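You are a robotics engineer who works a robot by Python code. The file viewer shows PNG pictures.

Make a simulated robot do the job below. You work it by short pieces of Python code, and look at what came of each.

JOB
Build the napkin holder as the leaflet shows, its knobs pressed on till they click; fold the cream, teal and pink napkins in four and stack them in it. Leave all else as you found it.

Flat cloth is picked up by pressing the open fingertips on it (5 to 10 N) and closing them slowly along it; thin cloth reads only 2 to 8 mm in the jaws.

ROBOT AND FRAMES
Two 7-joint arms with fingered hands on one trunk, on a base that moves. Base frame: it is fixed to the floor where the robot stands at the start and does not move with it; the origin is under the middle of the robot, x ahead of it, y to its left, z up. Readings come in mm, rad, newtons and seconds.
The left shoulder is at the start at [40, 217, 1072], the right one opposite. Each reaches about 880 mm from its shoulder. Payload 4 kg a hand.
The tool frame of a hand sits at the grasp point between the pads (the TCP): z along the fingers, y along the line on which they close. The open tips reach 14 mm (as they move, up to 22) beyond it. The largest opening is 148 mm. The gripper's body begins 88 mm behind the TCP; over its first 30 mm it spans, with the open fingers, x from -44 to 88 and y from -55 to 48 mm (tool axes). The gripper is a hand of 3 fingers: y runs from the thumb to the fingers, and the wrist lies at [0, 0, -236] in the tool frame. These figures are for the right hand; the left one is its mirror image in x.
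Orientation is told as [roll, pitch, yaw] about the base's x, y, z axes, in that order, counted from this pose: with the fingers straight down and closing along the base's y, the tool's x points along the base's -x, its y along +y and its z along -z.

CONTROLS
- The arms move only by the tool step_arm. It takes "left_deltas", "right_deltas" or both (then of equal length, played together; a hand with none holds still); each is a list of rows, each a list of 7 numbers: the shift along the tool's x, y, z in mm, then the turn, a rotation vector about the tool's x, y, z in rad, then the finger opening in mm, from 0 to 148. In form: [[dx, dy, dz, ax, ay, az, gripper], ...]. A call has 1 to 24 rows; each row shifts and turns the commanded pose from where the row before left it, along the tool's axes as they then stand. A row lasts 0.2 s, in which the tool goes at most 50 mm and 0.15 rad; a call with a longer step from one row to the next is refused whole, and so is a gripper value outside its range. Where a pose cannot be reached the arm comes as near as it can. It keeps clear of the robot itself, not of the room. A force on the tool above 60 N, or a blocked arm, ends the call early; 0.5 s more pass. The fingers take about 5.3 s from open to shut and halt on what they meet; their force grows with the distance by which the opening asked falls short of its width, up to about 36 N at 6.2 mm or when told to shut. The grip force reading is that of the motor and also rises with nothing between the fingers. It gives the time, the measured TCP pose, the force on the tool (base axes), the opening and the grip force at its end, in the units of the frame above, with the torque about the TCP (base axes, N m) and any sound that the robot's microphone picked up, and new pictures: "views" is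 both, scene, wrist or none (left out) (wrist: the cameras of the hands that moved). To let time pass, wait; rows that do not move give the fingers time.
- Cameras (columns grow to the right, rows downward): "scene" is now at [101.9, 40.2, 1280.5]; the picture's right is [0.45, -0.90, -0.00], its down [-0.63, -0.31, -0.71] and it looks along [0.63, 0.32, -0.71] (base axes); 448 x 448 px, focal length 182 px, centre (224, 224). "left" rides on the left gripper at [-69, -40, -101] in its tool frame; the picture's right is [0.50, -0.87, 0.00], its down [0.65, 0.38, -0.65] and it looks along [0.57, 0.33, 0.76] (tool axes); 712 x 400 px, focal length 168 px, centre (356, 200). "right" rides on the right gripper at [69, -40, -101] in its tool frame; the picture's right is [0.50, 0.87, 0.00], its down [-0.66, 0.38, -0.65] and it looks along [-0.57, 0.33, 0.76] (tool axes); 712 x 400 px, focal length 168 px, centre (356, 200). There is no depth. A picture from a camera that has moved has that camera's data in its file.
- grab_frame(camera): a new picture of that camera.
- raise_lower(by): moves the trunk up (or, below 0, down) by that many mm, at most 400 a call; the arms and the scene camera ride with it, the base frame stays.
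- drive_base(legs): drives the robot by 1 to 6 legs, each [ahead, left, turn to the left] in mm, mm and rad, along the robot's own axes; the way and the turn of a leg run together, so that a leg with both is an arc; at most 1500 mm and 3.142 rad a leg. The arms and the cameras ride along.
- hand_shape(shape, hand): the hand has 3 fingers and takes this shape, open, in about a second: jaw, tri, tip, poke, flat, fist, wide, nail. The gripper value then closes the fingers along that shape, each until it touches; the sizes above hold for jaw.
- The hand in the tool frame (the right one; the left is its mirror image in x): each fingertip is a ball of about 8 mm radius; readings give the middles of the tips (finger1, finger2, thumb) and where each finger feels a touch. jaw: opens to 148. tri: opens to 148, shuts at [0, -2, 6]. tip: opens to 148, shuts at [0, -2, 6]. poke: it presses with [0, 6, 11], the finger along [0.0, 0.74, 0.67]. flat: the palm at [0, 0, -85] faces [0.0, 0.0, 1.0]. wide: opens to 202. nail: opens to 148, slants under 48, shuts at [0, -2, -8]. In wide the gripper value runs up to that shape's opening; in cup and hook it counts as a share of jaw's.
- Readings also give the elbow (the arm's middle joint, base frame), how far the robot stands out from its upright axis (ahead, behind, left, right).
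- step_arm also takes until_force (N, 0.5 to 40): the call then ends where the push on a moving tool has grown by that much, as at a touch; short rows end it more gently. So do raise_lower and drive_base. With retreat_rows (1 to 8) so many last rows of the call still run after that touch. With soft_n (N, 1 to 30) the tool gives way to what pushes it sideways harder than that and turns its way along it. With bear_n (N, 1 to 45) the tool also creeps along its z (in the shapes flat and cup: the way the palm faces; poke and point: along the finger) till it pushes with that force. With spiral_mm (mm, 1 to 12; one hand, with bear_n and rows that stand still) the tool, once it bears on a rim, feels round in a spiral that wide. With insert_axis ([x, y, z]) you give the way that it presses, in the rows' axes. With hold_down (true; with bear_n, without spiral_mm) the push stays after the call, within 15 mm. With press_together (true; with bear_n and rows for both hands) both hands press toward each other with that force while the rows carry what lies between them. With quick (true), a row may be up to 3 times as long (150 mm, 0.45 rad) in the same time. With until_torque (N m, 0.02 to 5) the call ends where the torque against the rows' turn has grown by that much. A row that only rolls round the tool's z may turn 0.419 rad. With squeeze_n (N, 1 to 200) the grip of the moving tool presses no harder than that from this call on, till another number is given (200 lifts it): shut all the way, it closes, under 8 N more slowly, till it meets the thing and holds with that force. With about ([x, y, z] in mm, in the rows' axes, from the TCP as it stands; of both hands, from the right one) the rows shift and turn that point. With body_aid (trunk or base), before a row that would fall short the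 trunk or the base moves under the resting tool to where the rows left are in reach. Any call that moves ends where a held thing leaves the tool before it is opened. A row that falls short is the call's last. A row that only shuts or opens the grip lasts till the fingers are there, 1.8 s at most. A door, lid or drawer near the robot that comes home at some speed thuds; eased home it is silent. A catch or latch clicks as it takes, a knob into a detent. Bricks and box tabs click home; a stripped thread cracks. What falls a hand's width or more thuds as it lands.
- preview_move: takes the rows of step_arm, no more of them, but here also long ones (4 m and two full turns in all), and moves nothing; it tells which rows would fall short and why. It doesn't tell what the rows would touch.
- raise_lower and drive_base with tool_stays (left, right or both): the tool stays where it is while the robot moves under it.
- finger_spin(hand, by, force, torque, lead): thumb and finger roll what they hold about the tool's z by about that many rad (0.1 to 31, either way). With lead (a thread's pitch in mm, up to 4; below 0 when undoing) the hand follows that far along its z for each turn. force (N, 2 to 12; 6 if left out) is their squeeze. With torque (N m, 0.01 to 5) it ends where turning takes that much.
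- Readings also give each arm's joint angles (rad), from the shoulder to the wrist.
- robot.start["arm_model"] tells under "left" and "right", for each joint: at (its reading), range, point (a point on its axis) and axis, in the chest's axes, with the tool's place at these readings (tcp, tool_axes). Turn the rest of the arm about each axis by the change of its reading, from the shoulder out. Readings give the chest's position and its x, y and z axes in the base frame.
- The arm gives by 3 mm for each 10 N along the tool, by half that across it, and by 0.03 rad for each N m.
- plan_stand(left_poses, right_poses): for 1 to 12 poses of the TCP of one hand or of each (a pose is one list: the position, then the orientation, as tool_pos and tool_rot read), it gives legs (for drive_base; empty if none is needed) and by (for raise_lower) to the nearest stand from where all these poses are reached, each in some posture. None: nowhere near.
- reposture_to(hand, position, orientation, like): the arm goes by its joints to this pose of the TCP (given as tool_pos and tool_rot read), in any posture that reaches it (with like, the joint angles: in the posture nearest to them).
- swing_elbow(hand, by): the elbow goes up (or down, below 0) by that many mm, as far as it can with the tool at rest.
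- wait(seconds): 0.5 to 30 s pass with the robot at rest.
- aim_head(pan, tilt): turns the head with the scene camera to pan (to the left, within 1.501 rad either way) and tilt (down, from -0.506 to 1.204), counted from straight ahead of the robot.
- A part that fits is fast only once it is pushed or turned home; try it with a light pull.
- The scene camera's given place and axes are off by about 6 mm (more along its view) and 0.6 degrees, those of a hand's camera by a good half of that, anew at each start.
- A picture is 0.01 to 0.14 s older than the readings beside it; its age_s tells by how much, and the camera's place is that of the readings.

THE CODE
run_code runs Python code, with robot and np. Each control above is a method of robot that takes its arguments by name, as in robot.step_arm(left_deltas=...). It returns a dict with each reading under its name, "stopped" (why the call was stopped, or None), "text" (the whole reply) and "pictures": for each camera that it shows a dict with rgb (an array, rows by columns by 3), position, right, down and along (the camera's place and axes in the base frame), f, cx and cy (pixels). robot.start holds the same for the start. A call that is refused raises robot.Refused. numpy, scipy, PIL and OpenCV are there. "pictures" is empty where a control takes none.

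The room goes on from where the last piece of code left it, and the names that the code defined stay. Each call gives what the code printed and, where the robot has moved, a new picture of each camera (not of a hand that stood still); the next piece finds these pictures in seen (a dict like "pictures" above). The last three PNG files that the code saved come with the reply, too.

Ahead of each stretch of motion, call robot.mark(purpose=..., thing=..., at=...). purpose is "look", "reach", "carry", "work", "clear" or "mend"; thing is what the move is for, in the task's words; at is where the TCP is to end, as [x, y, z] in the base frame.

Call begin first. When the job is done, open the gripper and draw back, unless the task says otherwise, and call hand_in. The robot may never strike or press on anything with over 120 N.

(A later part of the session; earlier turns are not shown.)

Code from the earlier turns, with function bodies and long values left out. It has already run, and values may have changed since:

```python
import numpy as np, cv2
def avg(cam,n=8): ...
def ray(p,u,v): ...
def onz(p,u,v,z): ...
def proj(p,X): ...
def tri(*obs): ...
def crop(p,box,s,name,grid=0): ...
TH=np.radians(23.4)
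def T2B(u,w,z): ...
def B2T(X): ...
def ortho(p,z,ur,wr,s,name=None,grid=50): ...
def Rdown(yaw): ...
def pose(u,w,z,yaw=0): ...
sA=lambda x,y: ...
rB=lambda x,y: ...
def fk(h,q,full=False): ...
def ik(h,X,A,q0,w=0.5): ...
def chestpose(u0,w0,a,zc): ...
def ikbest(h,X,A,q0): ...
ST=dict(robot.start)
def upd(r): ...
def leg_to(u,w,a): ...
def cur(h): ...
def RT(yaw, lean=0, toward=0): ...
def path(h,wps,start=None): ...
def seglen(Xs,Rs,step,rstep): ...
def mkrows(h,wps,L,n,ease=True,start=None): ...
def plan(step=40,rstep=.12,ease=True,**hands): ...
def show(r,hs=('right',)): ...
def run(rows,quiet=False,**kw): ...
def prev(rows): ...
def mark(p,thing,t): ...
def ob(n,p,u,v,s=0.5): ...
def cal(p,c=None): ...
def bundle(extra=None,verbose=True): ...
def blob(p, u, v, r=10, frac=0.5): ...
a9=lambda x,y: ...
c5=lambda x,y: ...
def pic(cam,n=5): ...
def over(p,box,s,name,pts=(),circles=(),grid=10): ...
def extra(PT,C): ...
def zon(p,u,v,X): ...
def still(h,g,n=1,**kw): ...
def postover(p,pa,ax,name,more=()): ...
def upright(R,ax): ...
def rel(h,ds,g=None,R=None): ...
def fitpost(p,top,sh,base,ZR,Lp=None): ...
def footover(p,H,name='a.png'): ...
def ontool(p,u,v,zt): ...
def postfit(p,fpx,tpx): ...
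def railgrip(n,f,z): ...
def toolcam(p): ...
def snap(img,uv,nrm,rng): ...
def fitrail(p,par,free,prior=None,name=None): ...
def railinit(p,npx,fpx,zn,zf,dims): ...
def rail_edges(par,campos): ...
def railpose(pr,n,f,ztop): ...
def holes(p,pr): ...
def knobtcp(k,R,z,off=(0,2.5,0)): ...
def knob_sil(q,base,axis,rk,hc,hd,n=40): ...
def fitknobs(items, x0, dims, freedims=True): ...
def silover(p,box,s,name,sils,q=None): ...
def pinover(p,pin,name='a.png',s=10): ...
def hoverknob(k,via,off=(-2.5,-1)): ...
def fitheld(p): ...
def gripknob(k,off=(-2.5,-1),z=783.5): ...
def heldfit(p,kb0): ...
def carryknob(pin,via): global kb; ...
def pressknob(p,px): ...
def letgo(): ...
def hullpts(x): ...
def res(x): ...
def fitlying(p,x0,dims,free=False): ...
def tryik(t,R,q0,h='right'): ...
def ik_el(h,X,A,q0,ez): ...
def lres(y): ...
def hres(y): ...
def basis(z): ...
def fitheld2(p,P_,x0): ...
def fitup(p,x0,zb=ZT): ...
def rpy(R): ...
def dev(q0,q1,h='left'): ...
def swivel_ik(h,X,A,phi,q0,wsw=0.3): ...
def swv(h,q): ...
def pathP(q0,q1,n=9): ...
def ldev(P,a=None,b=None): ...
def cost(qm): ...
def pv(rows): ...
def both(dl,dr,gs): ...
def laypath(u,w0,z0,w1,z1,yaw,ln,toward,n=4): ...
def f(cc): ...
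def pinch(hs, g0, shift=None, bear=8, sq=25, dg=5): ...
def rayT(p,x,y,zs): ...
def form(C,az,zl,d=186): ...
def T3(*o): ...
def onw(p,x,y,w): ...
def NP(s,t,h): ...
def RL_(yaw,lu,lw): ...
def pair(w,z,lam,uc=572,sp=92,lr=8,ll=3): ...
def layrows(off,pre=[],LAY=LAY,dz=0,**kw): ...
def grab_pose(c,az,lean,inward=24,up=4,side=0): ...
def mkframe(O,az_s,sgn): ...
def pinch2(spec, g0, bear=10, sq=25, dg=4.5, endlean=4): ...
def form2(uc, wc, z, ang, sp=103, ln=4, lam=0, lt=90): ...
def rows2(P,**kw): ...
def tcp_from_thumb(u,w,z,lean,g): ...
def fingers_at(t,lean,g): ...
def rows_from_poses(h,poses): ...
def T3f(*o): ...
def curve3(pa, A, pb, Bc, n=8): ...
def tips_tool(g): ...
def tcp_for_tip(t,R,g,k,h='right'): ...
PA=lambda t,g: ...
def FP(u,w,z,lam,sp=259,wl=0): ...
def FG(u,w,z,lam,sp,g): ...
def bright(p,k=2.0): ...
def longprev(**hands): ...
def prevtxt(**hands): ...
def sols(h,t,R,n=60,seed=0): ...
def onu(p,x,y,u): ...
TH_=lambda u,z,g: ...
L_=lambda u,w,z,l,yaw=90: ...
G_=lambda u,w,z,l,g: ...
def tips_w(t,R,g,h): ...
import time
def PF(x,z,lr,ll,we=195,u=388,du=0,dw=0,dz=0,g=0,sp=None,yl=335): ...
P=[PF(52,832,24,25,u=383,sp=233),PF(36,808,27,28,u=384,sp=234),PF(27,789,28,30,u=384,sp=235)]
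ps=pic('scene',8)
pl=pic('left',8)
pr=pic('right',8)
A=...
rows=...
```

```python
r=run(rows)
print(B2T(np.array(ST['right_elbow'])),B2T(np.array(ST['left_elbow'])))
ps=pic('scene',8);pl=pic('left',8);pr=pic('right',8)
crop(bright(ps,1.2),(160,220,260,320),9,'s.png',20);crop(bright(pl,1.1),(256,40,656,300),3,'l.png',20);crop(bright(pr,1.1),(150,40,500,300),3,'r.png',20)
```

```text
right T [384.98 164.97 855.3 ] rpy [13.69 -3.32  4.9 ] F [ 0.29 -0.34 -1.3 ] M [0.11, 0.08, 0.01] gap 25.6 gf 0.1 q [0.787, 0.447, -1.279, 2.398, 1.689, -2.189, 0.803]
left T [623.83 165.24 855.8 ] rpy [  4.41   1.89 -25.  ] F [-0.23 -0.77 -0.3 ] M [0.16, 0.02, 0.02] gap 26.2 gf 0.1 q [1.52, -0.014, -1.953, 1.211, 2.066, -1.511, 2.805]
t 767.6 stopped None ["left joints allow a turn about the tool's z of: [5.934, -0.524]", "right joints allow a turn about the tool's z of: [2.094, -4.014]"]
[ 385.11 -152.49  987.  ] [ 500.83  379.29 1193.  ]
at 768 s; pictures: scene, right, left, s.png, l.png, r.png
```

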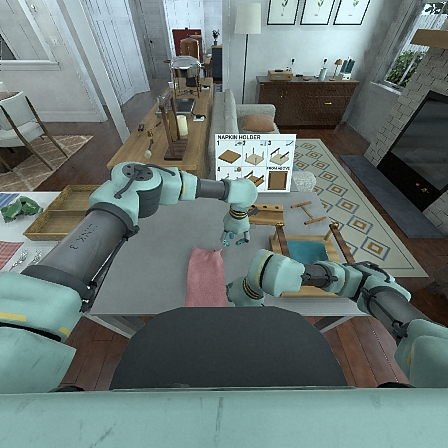

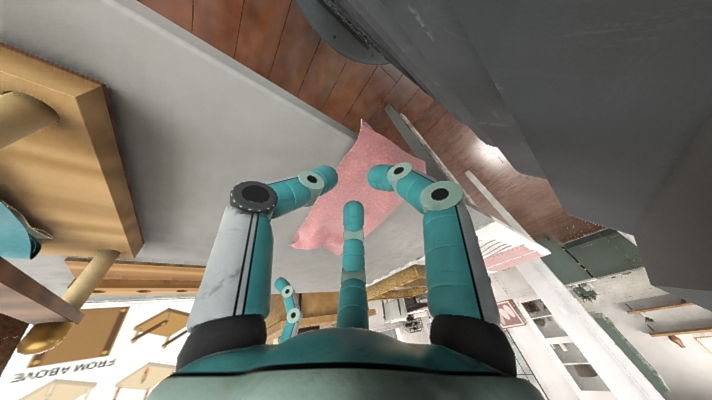

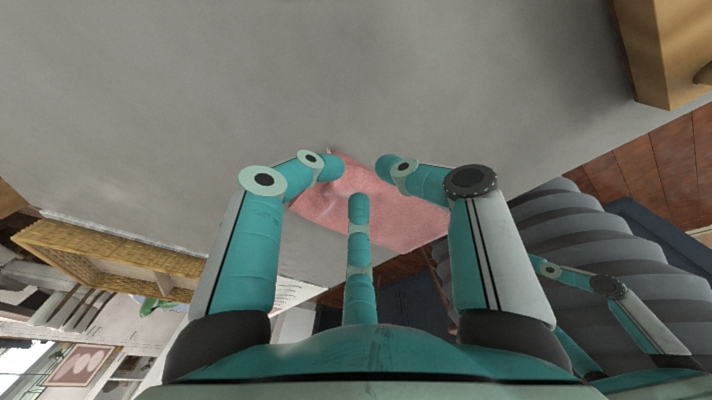

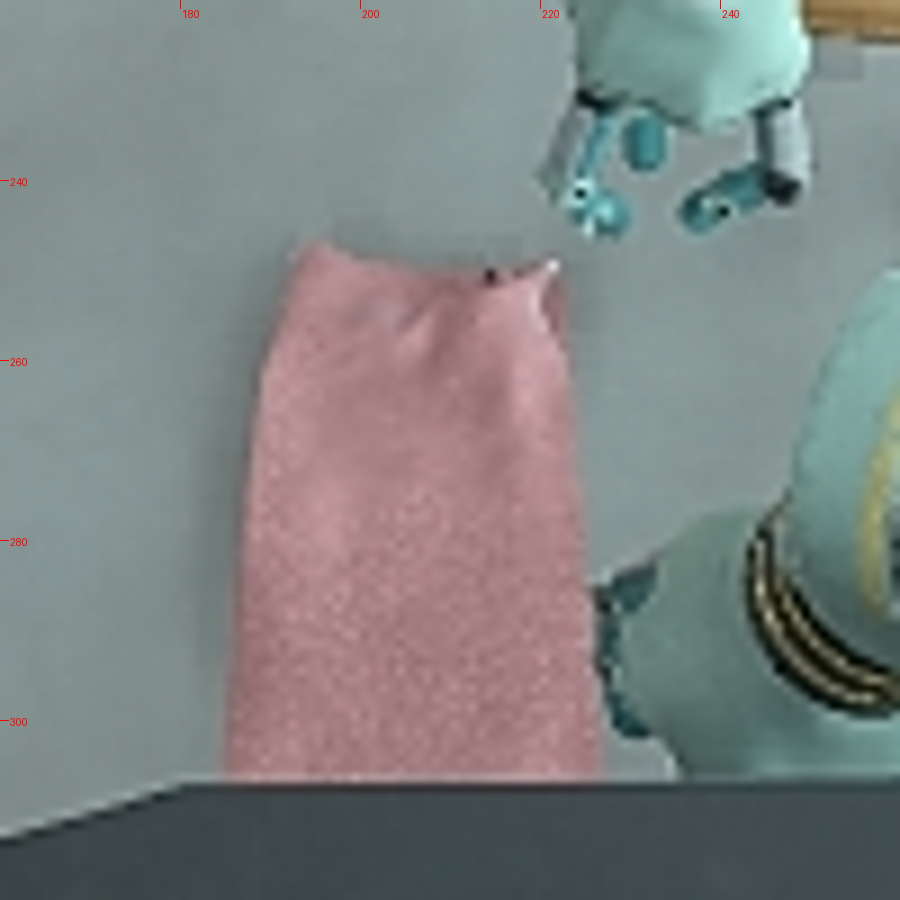

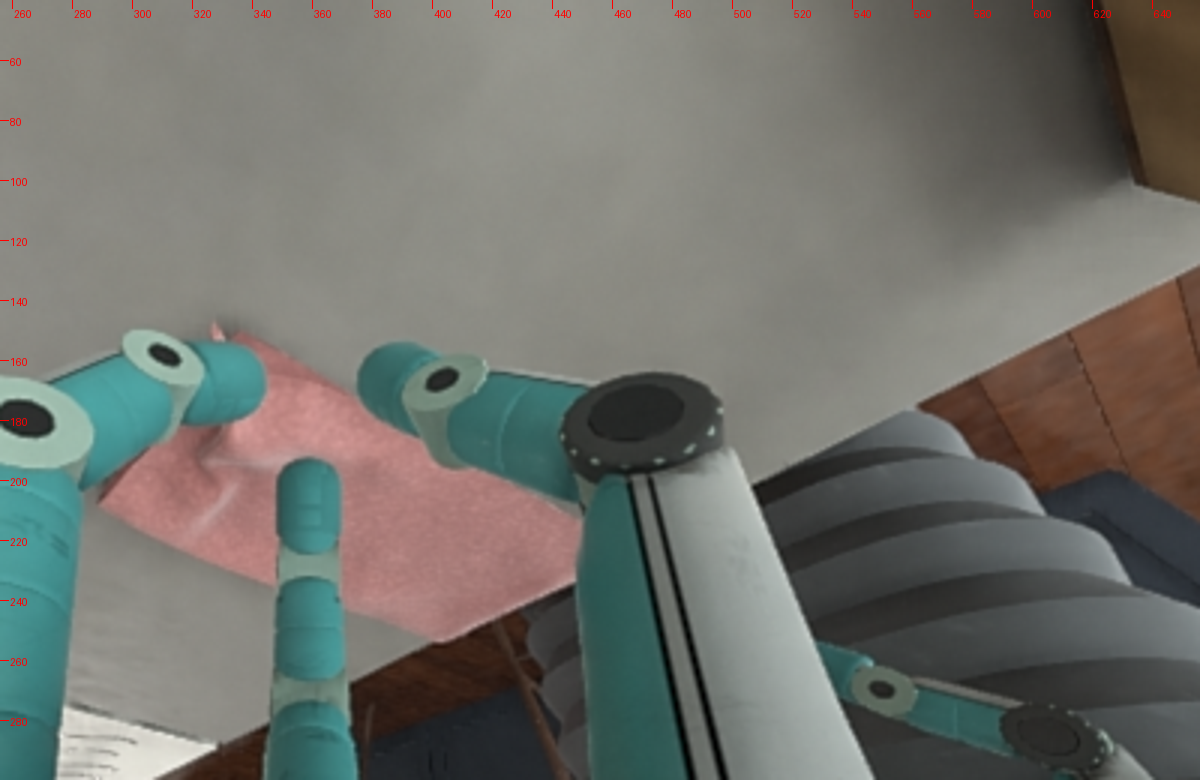

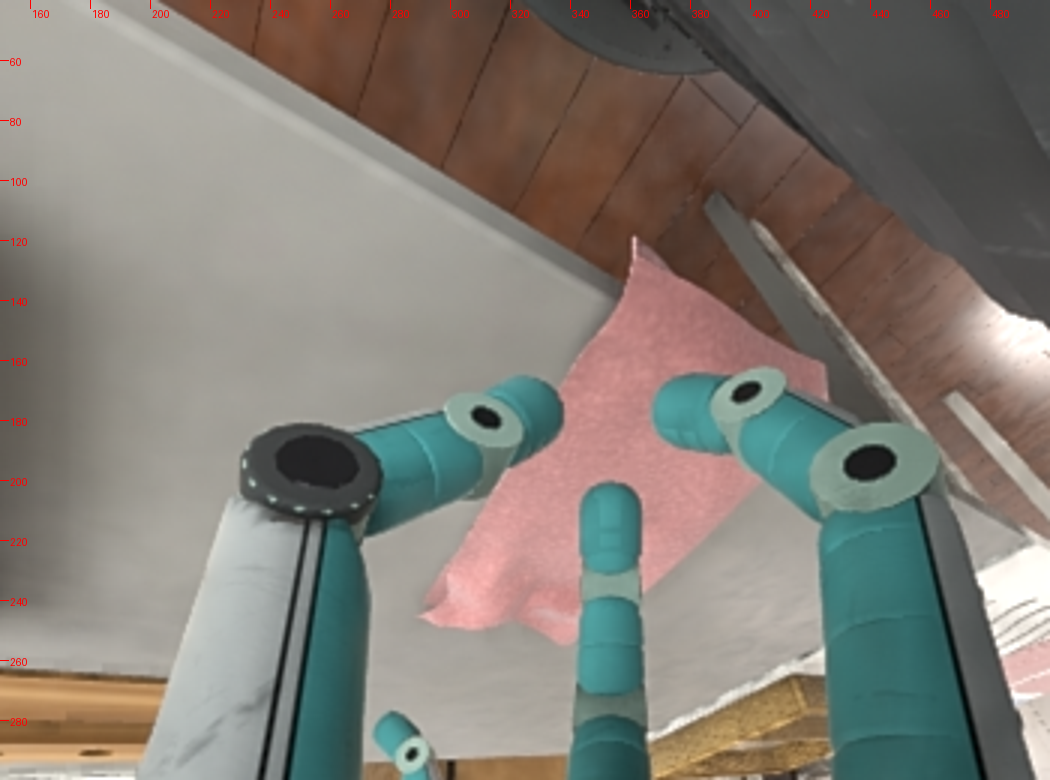

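```python
ortho(cal(ps),768,(330,700),(140,400),3,'o.png')
print(rayT(pr,361,118.5,[734,745,755]),rayT(pr,425,161,[745,755,765]))
sh=np.array([150,-45,0.])
def S(t): return tuple(np.array(t)+sh)
Rr=[(S((300,240,850)),RL_(50,30,8),40),(S((335,262,810)),RL_(90,55,0),55),(S((340,262,745)),RL_(90,55,0),55),(S((362,262,751)),RL_(90,55,0),55),(S((386,262,815)),RL_(90,52,0),0),(S((404,262,920)),RL_(90,44,0),0),(S((404,262,1020)),RL_(90,34,0),0),(S((390,262,1078)),RL_(90,26,0),0)]
Ll=[(S((460,380,920)),RL_(270,5,-5),26),(S((420,530,930)),RL_(190,5,-20),26)]
print(prevtxt(right=Rr,left=Ll))
qr=np.array(ST['right_joint angles']);ql=np.array(ST['left_joint angles'])
for t,R_,g in Rr: qr=tryik(t,R_,qr,'right')
for t,R_,g in Ll: ql=tryik(t,R_,ql,'left')
```

```text
[array([369., 191., 734.]), array([367., 186., 745.]), array([364., 181., 755.])] [array([366., 315., 745.]), array([363., 304., 755.]), array([361., 293., 765.])]
right hand would fall short: row 3 (row 3: the arm would meet the robot's body; short by 30.0 mm and 0.0 rad; the last pose is in reach with the trunk moved by -100.0 mm; with body_aid the robot looks for a place from which the ro
[450. 195. 850.] 0 [ 0.9   0.29 -1.62  2.33  1.26 -2.38  0.27] elbow [418. -97. 997.] wrist [ 333.  164. 1052.]
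[485. 217. 810.] 0 [ 0.97  0.06 -2.08  2.03  1.04 -2.6  -0.01] elbow [ 432.  -18. 1003.] wrist [292. 217. 945.]
[490. 217. 745.] 0 [ 0.97 -0.01 -2.26  1.82  0.85 -2.29 -0.05] elbow [ 430.    3. 1001.] wrist [297. 217. 880.]
[512. 217. 751.] 0 [ 1.03 -0.01 -2.26  1.81  0.84 -2.21 -0.09] elbow [ 441.    3. 1018.] wrist [319. 217. 886.]
[536. 217. 815.] 0 [ 1.18  0.04 -2.14  1.96  1.   -2.22 -0.15] elbow [ 470.  -12. 1067.] wrist [350. 217. 960.]
[554. 217. 920.] 0 [ 1.44  0.09 -1.93  2.13  1.36 -2.17 -0.27] elbow [ 500.  -29. 1163.] wrist [ 390.  217. 1089.]
[ 554.  217. 1020.] 0 [ 1.66  0.15 -1.69  2.13  1.75 -2.07 -0.46] elbow [ 503.  -48. 1251.] wrist [ 422.  217. 1215.]
[ 540.  217. 1078.] 0 [ 1.78  0.17 -1.56  2.06  2.03 -2.04 -0.58] elbow [ 495.  -56. 1299.] wrist [ 437.  217. 1290.]
[610. 335. 920.] 0 [ 1.52  0.61 -1.72  1.76  1.9  -1.53  1.62] elbow [ 454.  595. 1203.] wrist [ 590.  355. 1154.]
[570. 485. 930.] 0 [ 1.26  1.11 -1.39  1.83  2.05 -1.45 -0.31] elbow [ 320.  724. 1171.] wrist [ 550.  566. 1151.]
at 768 s; pictures: scene, o.png
```

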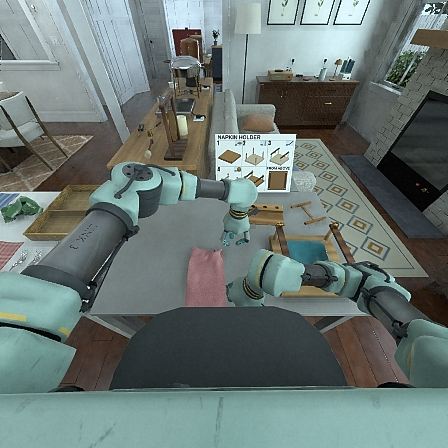

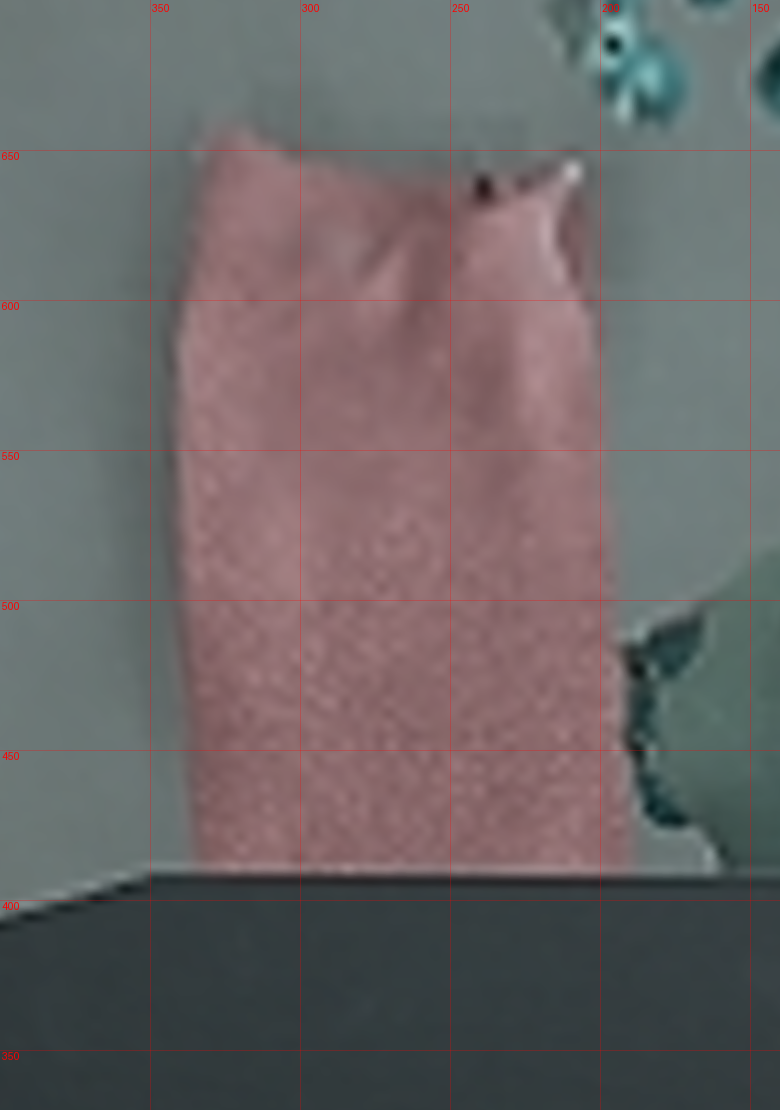

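```python
Rs=RL_(90,55,0)
def FT(u,z,g,w=261,R=None):
    R=Rs if R is None else R
    v=tips_tool(g);m=(v[0]+v[1])/2
    return (tuple(np.array([u,w,z])-B2T(R@m)),R,g)
for ub in (-50,-65,-80):
    sh=np.array([100-ub,-45,0.])
    Rr=[((300+ub+50,240,850),RL_(50,30,8),40),((335,262,815),Rs,70),FT(348,750,70),FT(351,723,70),FT(374,722,70),FT(368,750,20)]
    Ll=[((460,380,920),RL_(270,5,-10),26),((390,480,930),RL_(180,0,-38),26)]
    print(ub,prevtxt(right=[(S(t),R_,g) for t,R_,g in Rr],left=[(S(t),R_,g) for t,R_,g in Ll]))
print([np.round(r[0]) for r in Rr])
```

```text
-50 every row is in reach
-65 every row is in reach
-80 every row is in reach
[array([270, 240, 850]), array([335, 262, 815]), array([355., 261., 771.]), array([358., 261., 744.]), array([381., 261., 743.]), array([368., 261., 761.])]
at 768 s; pictures: scene
```

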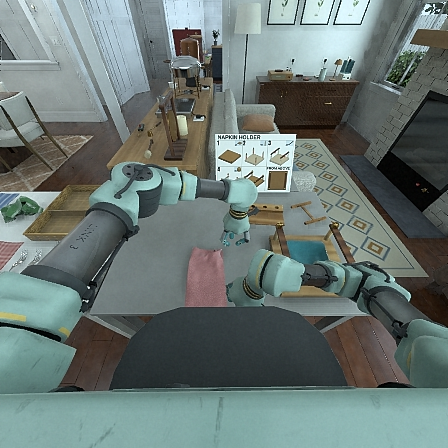

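```python
mark('reach','near end of the folded pink napkin',(368,261,761))
r=upd(robot.drive_base(legs=[leg_to(-58,240,0)]));print(r['stopped'],B2T(np.r_[ST['robot x, y, heading'][:2],0]),np.degrees(ST['robot x, y, heading'][2]-TH))
Rr=[((295,240,850),RL_(50,30,8),45),((343,261,800),Rs,70)]
Ll=[((450,380,920),RL_(270,5,-10),26),((390,480,930),RL_(180,0,-38),26)]
t=prevtxt(right=Rr,left=Ll);print(t)
if t.startswith('every'):
    r=run(plan(right=Rr,left=Ll,step=35,rstep=.125))
    print(B2T(np.array(ST['right_elbow'])),B2T(np.array(ST['left_elbow'])))
    ps=pic('scene',8);pl=pic('left',8);pr=pic('right',8)
    crop(bright(ps,1.2),(170,200,280,310),8,'s.png',20);crop(bright(pl,1.1),(206,0,556,260),3,'l.png',20);crop(bright(pr,1.1),(150,0,560,300),3,'r.png',20)
```

```text
None [-56.68 237.66   0.  ] -0.30980085622782044
every row is in reach
right T [342.29 261.46 800.7 ] rpy [-54.89   0.    89.99] F [ 0.82 -1.12  1.6 ] M [-0.01, 0.34, 0.17] gap 69.4 gf 0.2 q [0.941, 0.089, -2.047, 2.002, 0.918, -2.499, -0.136]
left T [389.05 481.82 929.8 ] rpy [  38.1     0.11 -179.87] F [-1.35 -0.61  1.  ] M [0.21, -0.1, 0.08] gap 26.2 gf 0.0 q [1.122, 1.138, -1.311, 1.827, 2.279, -1.279, -0.707]
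t 775.6 stopped None ["left joints allow a turn about the tool's z of: [2.443, -4.363]", "right joints allow a turn about the tool's z of: [2.269, -3.316]"]
[270.95  16.77 996.  ] [ 151.5   775.62 1152.  ]
at 776 s; pictures: scene, right, left, s.png, l.png, r.png
```

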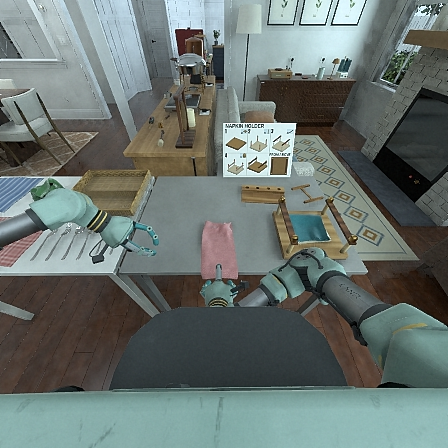

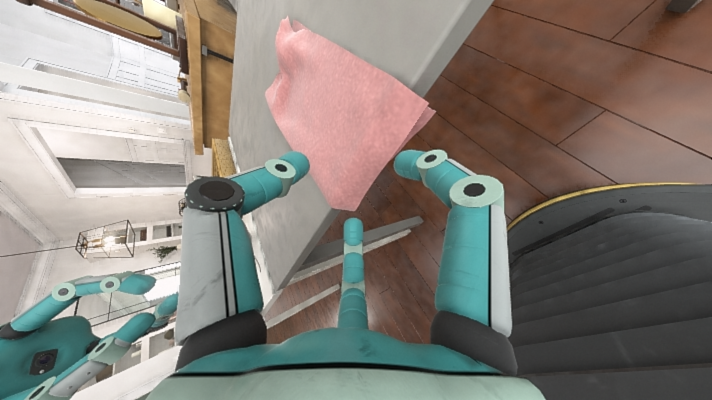

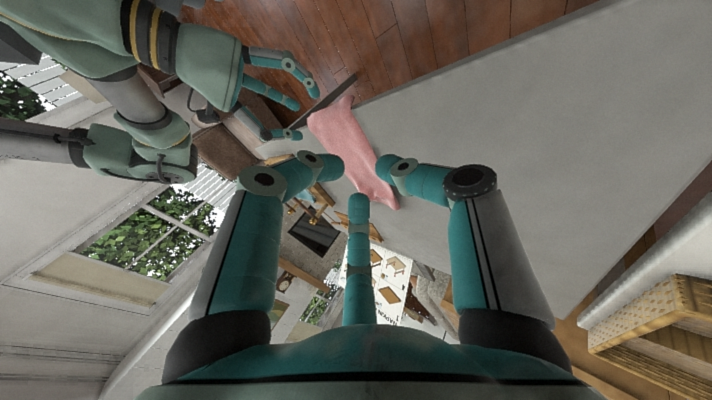

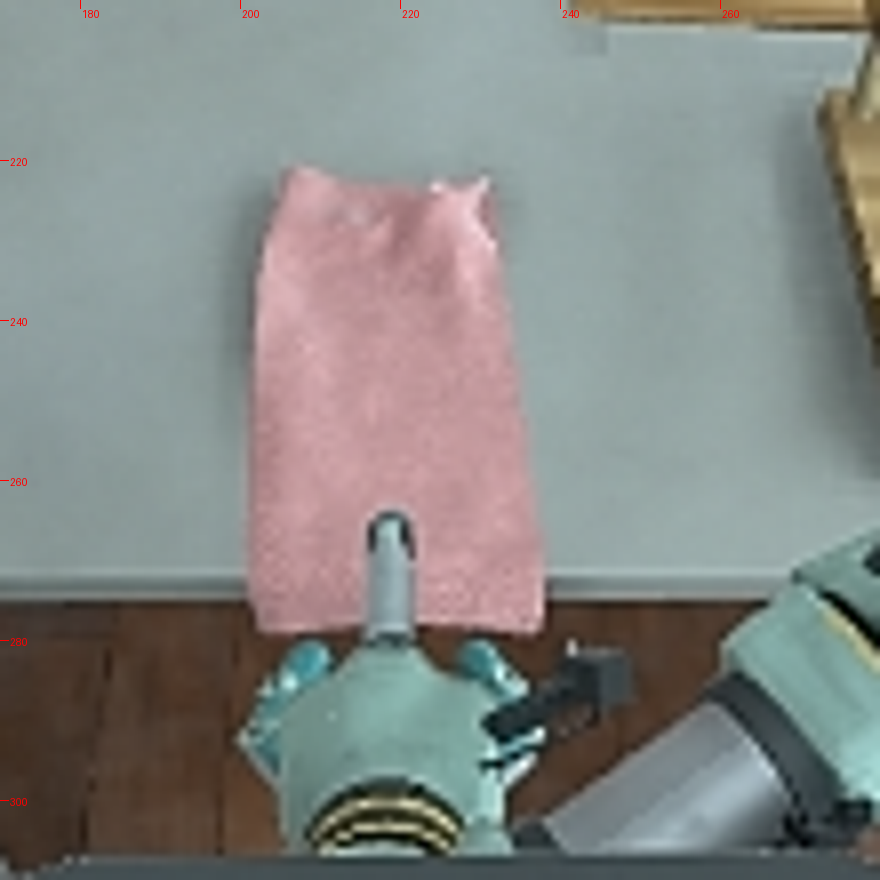

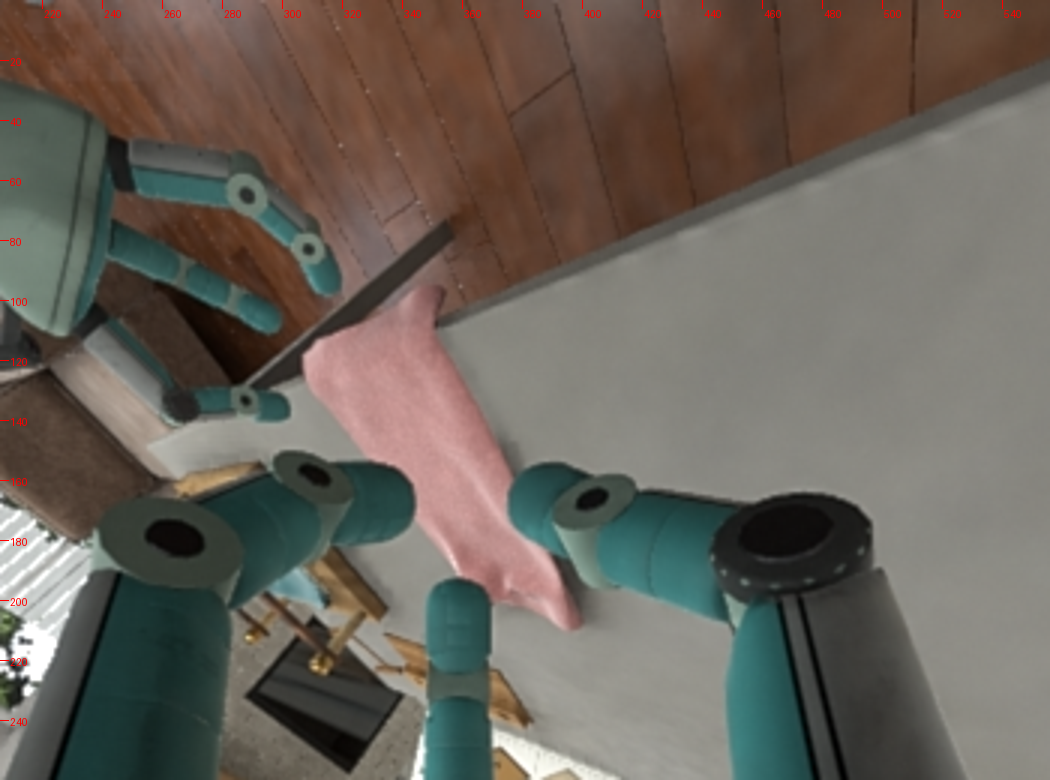

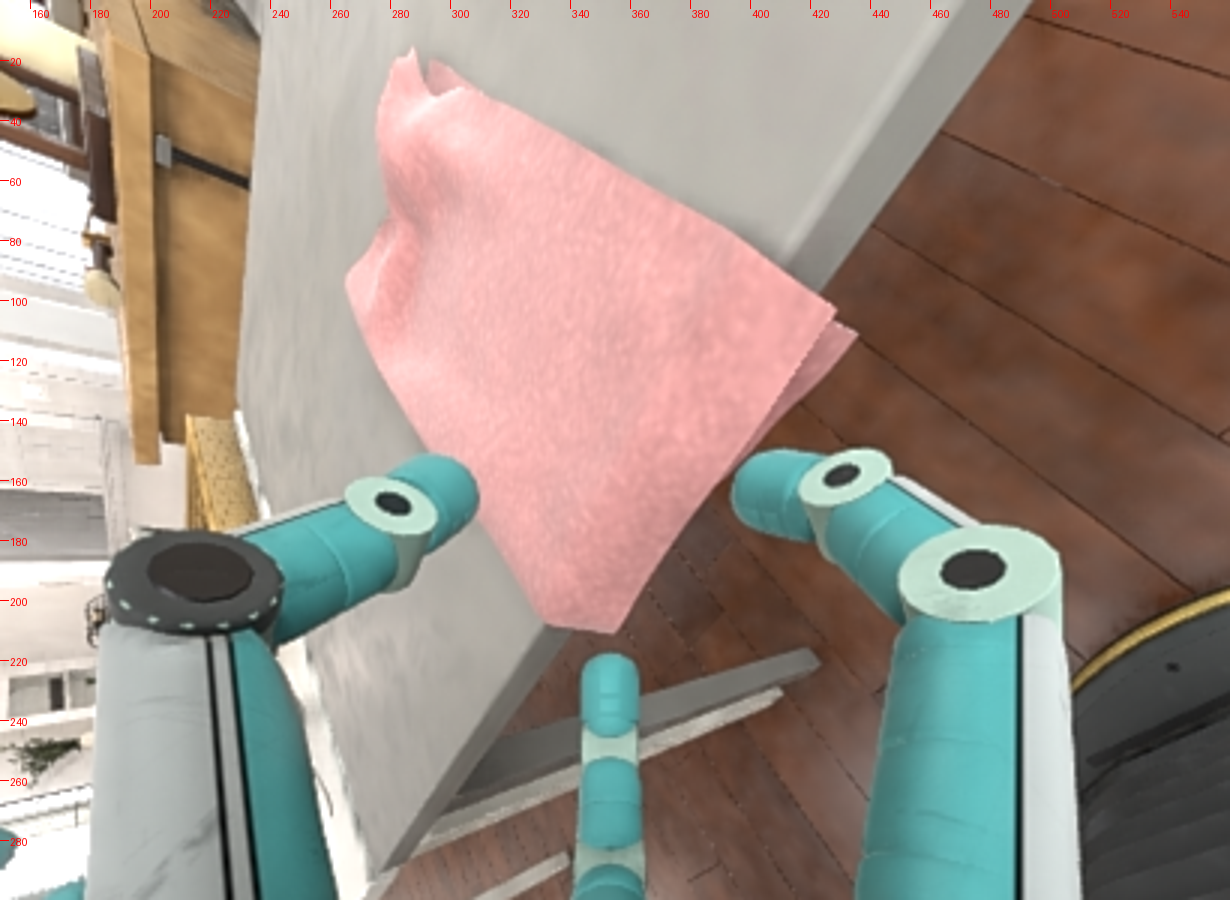

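```python
print('fold corner',T3f((pr,354,211),(pl,352,95.5)),T3f((pr,354,211),(ps,202.5,279)))
print('open corner top',T3f((pr,429,102.5),(pl,307.5,117.5)))
print('open corner low',rayT(pr,436,111.5,[730,735,740,745]))
print('edge mid');curve3(pr,[(429,102.5),(412,126),(396,152),(380,172),(365,193),(354,211)],pl,[(307.5,117.5),(312,113),(325,107),(338,101),(344,96),(352,95.5)],6)
print('table edge top',rayT(pr,412,85,[759.5]),rayT(pr,334,209,[759.5]),rayT(pr,473,0,[759.5]))
print('table edge bottom',onu(pr,427,92,386) if 'onu' in globals() else None,onu(pr,493,0,386))
crop(bright(pl,1.1),(290,80,380,150),10,'l.png',10)
```

```text
fold corner (array([369.9, 328.2, 736.7]), [1.4, 1.4]) (array([371. , 330.1, 734.8]), [1.4, 1.4])
open corner top (array([367.3, 188.7, 752.2]), [0.0, 0.0])
open corner low [array([370., 190., 730.]), array([367., 190., 735.]), array([364., 190., 740.]), array([361., 191., 745.])]
edge mid
   [367.3 188.7 752.2] [0.0, 0.0]
   [364.9 206.1 755.1] [0.0, 0.0]
   [363.8 226.5 753. ] [0.0, 0.0]
   [365.  251.7 750.4] [0.0, 0.0]
   [366.9 284.  745.8] [0.0, 0.0]
   [364.  319.7 746. ] [0.8, 0.8]
table edge top [array([385., 186., 760.])] [array([380., 334., 760.])] [array([381., 136., 760.])]
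table edge bottom [386. 183. 735.] [386. 123. 735.]
at 776 s; pictures: l.png
```

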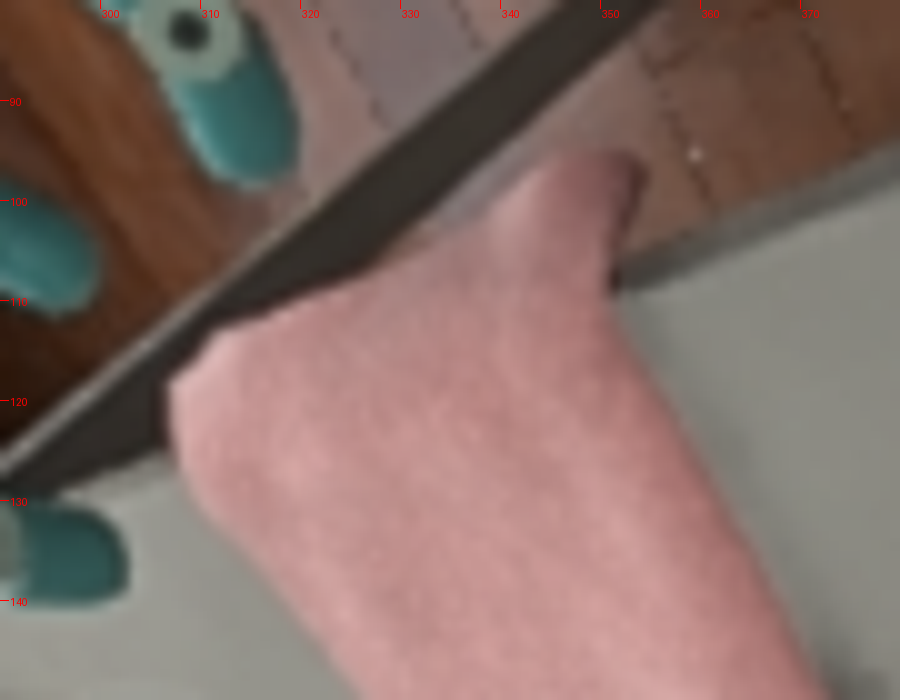

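```python
seq=[FT(343,768,76),FT(347,750,80),FT(350,734,80),FT(354,723,80),FT(363,721,80),FT(372,721,80),FT(378,722,80),FT(377.5,726,78),FT(376,731,74),FT(375.5,737,69),FT(375.5,743,63),FT(375,746,60)]
rows=rows_from_poses('right',[(t,R_,float(g)) for t,R_,g in seq]);pv(rows)
print(prevtxt(right=seq))
```

```text
every row is in reach
every row is in reach
at 776 s; pictures: scene
```

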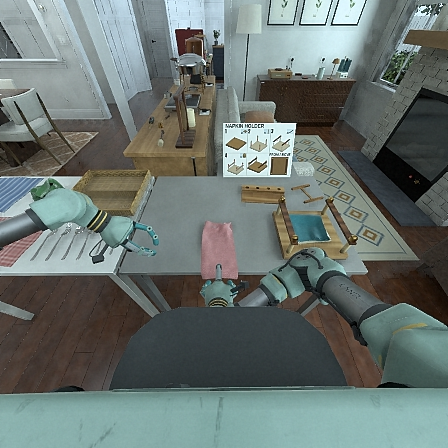

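```python
r=run(rows,until_force=6)
print(ST['right_fingertips'],ST.get('right_touch'))
pl=pic('left',8);pr=pic('right',8)
crop(bright(pl,1.1),(280,60,390,160),9,'l.png',10);crop(bright(pr,1.0),(230,60,500,280),4,'r.png',20)
```

```text
right T [381.05 261.14 764.6 ] rpy [-55.     0.    89.99] F [ 0.21 -0.53  1.3 ] M [-0.04, 0.23, 0.07] gap 59.5 gf 0.1 q [1.042, 0.044, -2.183, 1.826, 0.792, -2.164, -0.197]
t 780.3 stopped None ["right joints allow a turn about the tool's z of: [2.793, -3.142]"]
[[33.5, 18.1, 5.0], [-33.4, 17.8, 5.6], [0.5, -38.0, 5.9]] [None, None, [1.6, -8.4, 10.8]]
at 780 s; pictures: scene, right, l.png, r.png
```

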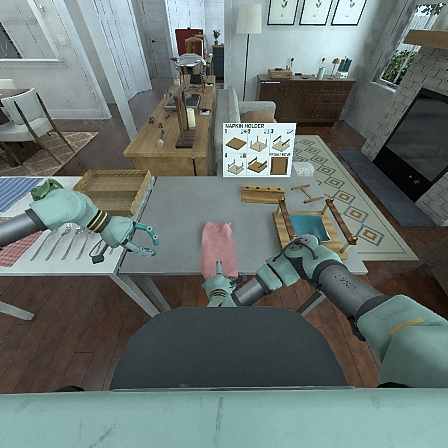

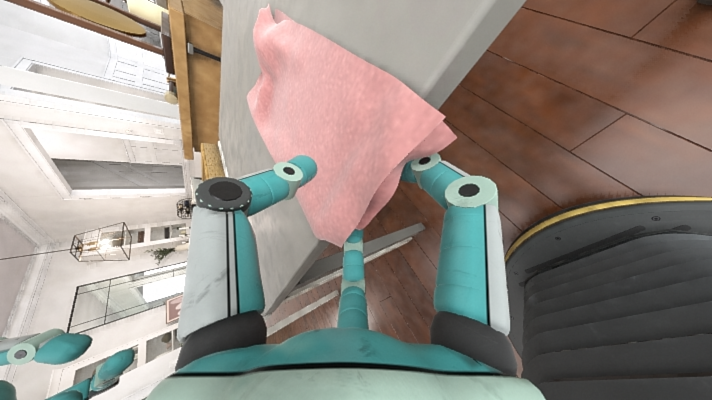

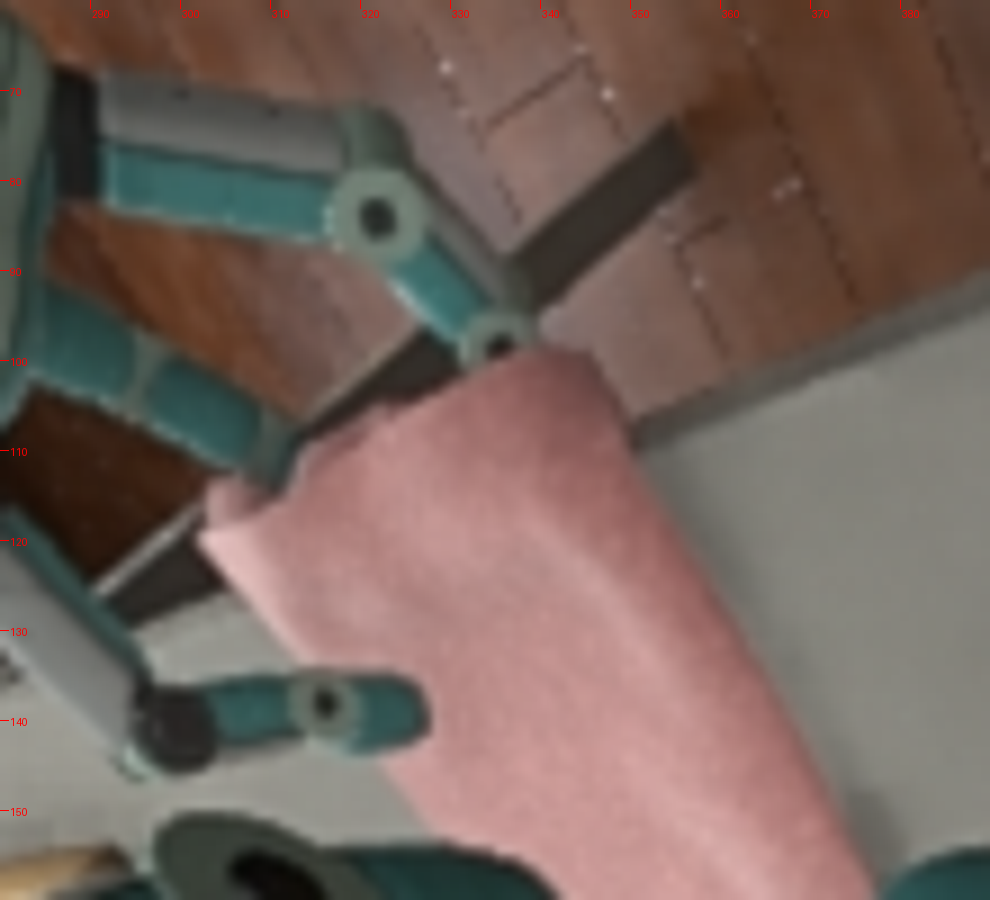

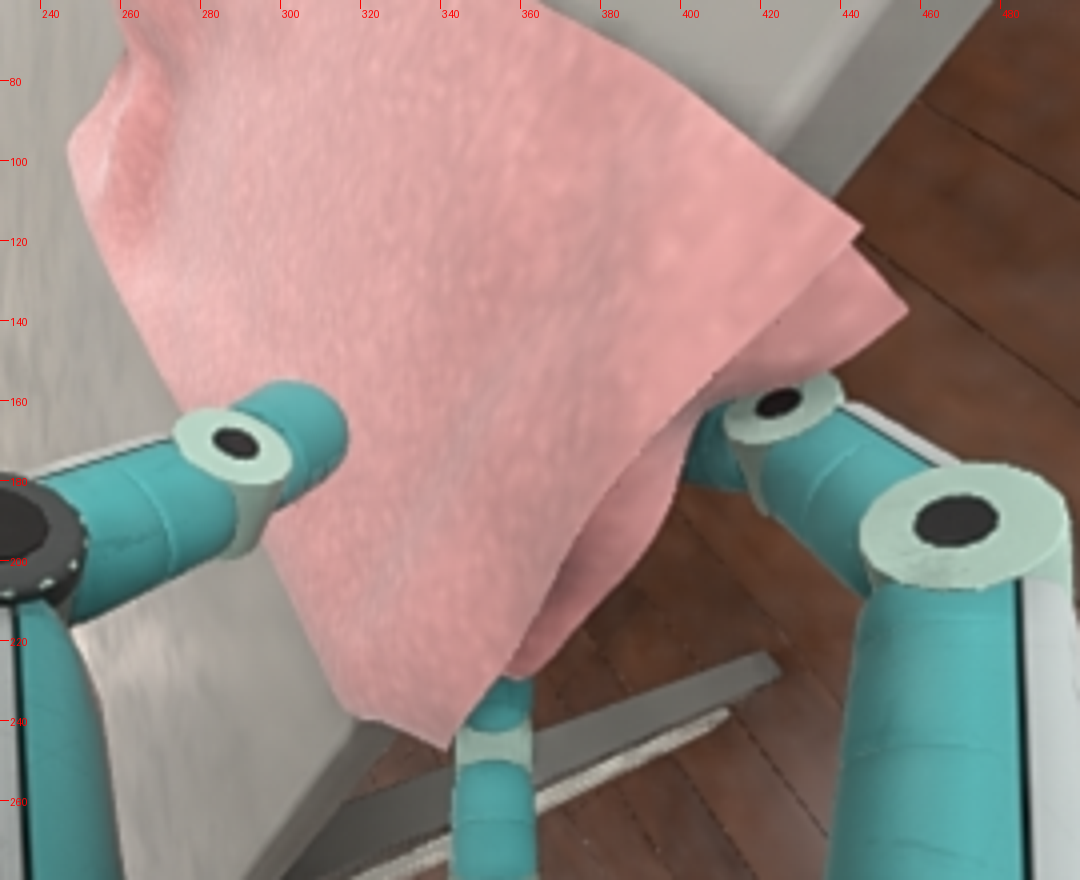

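```python
seq=[FT(375,748,54),FT(375,750,48),FT(375,751.5,42),FT(375,753,36),FT(375,754,30),FT(375,755,24),FT(375,756,18)]
t_=seq[-1][0];seq+=[(t_,Rs,10),(t_,Rs,0),(t_,Rs,0)]
r=run(rows_from_poses('right',[(t,R_,float(g)) for t,R_,g in seq]),squeeze_n=25)
print(ST['right_fingertips'])
pl=pic('left',8);pr=pic('right',8)
crop(bright(pl,1.1),(280,60,390,160),9,'l.png',10);crop(bright(pr,1.0),(230,60,500,280),4,'r.png',20)
```

```text
right T [375.18 260.42 766.3 ] rpy [-55.     0.    89.99] F [-0.15 -1.35  1.6 ] M [0.07, 0.22, 0.2] gap 15.7 gf 25.0 q [1.03, 0.049, -2.175, 1.843, 0.801, -2.199, -0.187]
t 783.6 stopped None ['left_mean force: [-0.83, -0.87, 1.32]', 'right_mean force: [0.45, -1.04, 1.62]', "right joints allow a turn about the tool's z of: [2.618, -3.142]"]
[[5.4, 4.4, 0.7], [-6.0, 2.9, 2.2], [0.0, -10.4, 3.1]]
at 784 s; pictures: scene, right, l.png, r.png
```

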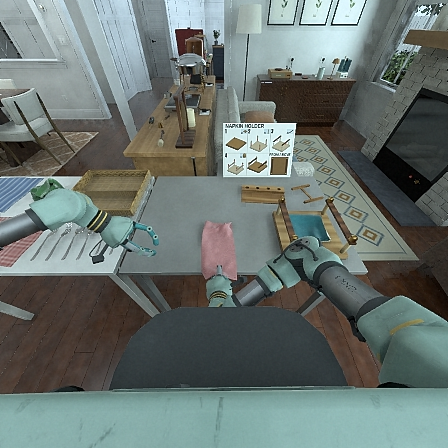

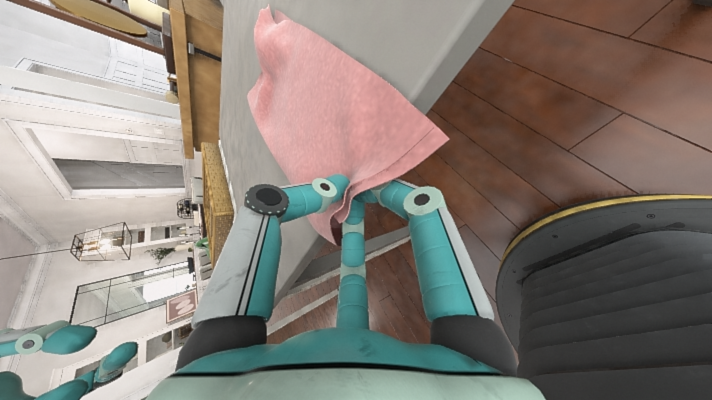

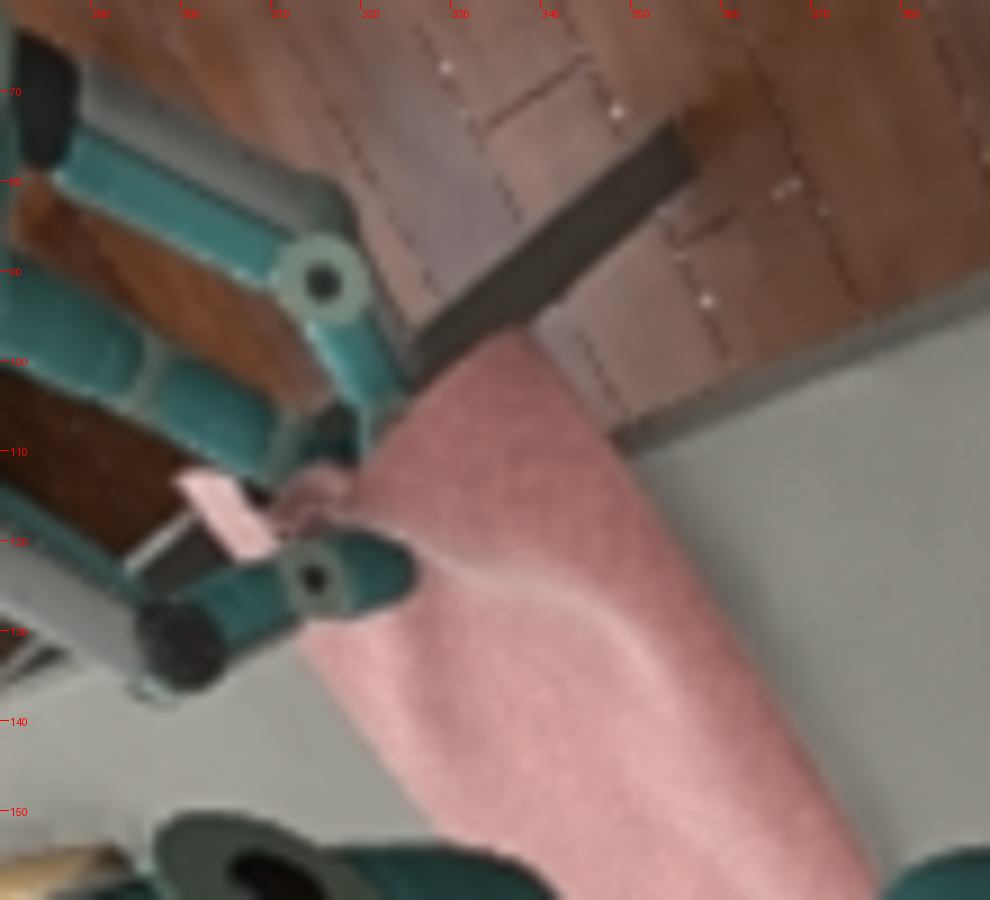

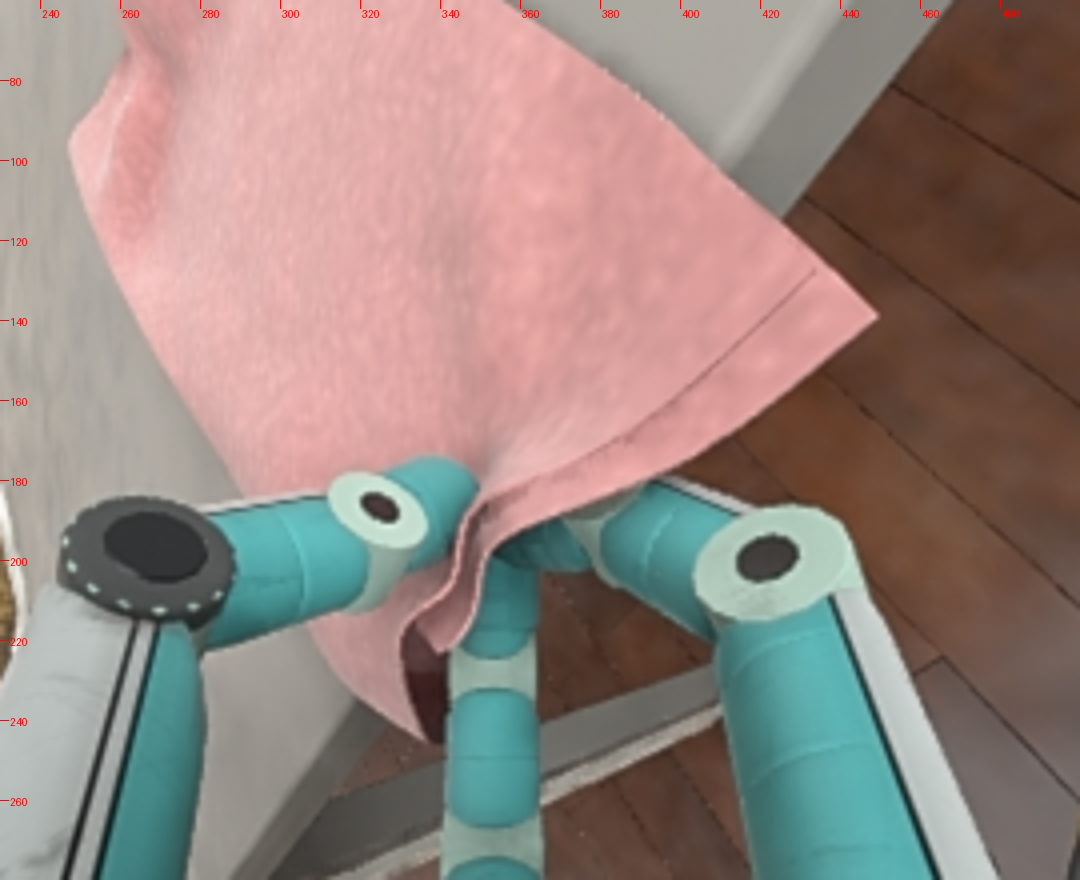

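```python
seq=[L_(386,260,815,52),L_(404,260,920,44),L_(404,258,1010,34),L_(398,235,1058,27),L_(385,150,1070,25),L_(378,0,1072,25),L_(380,-100,1074,25),L_(392,-131,1076,25)]
t=prevtxt(right=seq);print(t)
mark('carry','pink napkin to the holder',(392,-131,1076))
if t.startswith('every'):
    r=run(plan(right=seq,step=28,rstep=.1))
    print(B2T(np.array(ST['right_elbow'])),B2T(np.array(ST['left_elbow'])))
    time.sleep(1.0)
    ps=pic('scene',6);pr=pic('right',6);pl=pic('left',6)
    crop(bright(ps,1.2),(250,140,420,300),6,'s.png',20);crop(bright(pr,1.0),(150,0,560,300),3,'r.png',20);crop(bright(pl,1.1),(180,80,380,280),5,'l.png',20)
```

```text
every row is in reach
right T [ 390.3 -131.2 1076.6] rpy [-25.32   0.11  89.87] F [-0.32 -0.73  0.2 ] M [0.1, 0.03, 0.04] gap 15.7 gf 25.3 q [1.412, 1.325, -1.119, 2.231, 1.977, -1.88, -1.669]
t 789.0 stopped None ["right joints allow a turn about the tool's z of: [4.712, -1.396]"]
[  98.13 -324.67 1216.  ] [ 151.5   775.62 1152.  ]
at 790 s; pictures: scene, right, s.png, r.png, l.png
```

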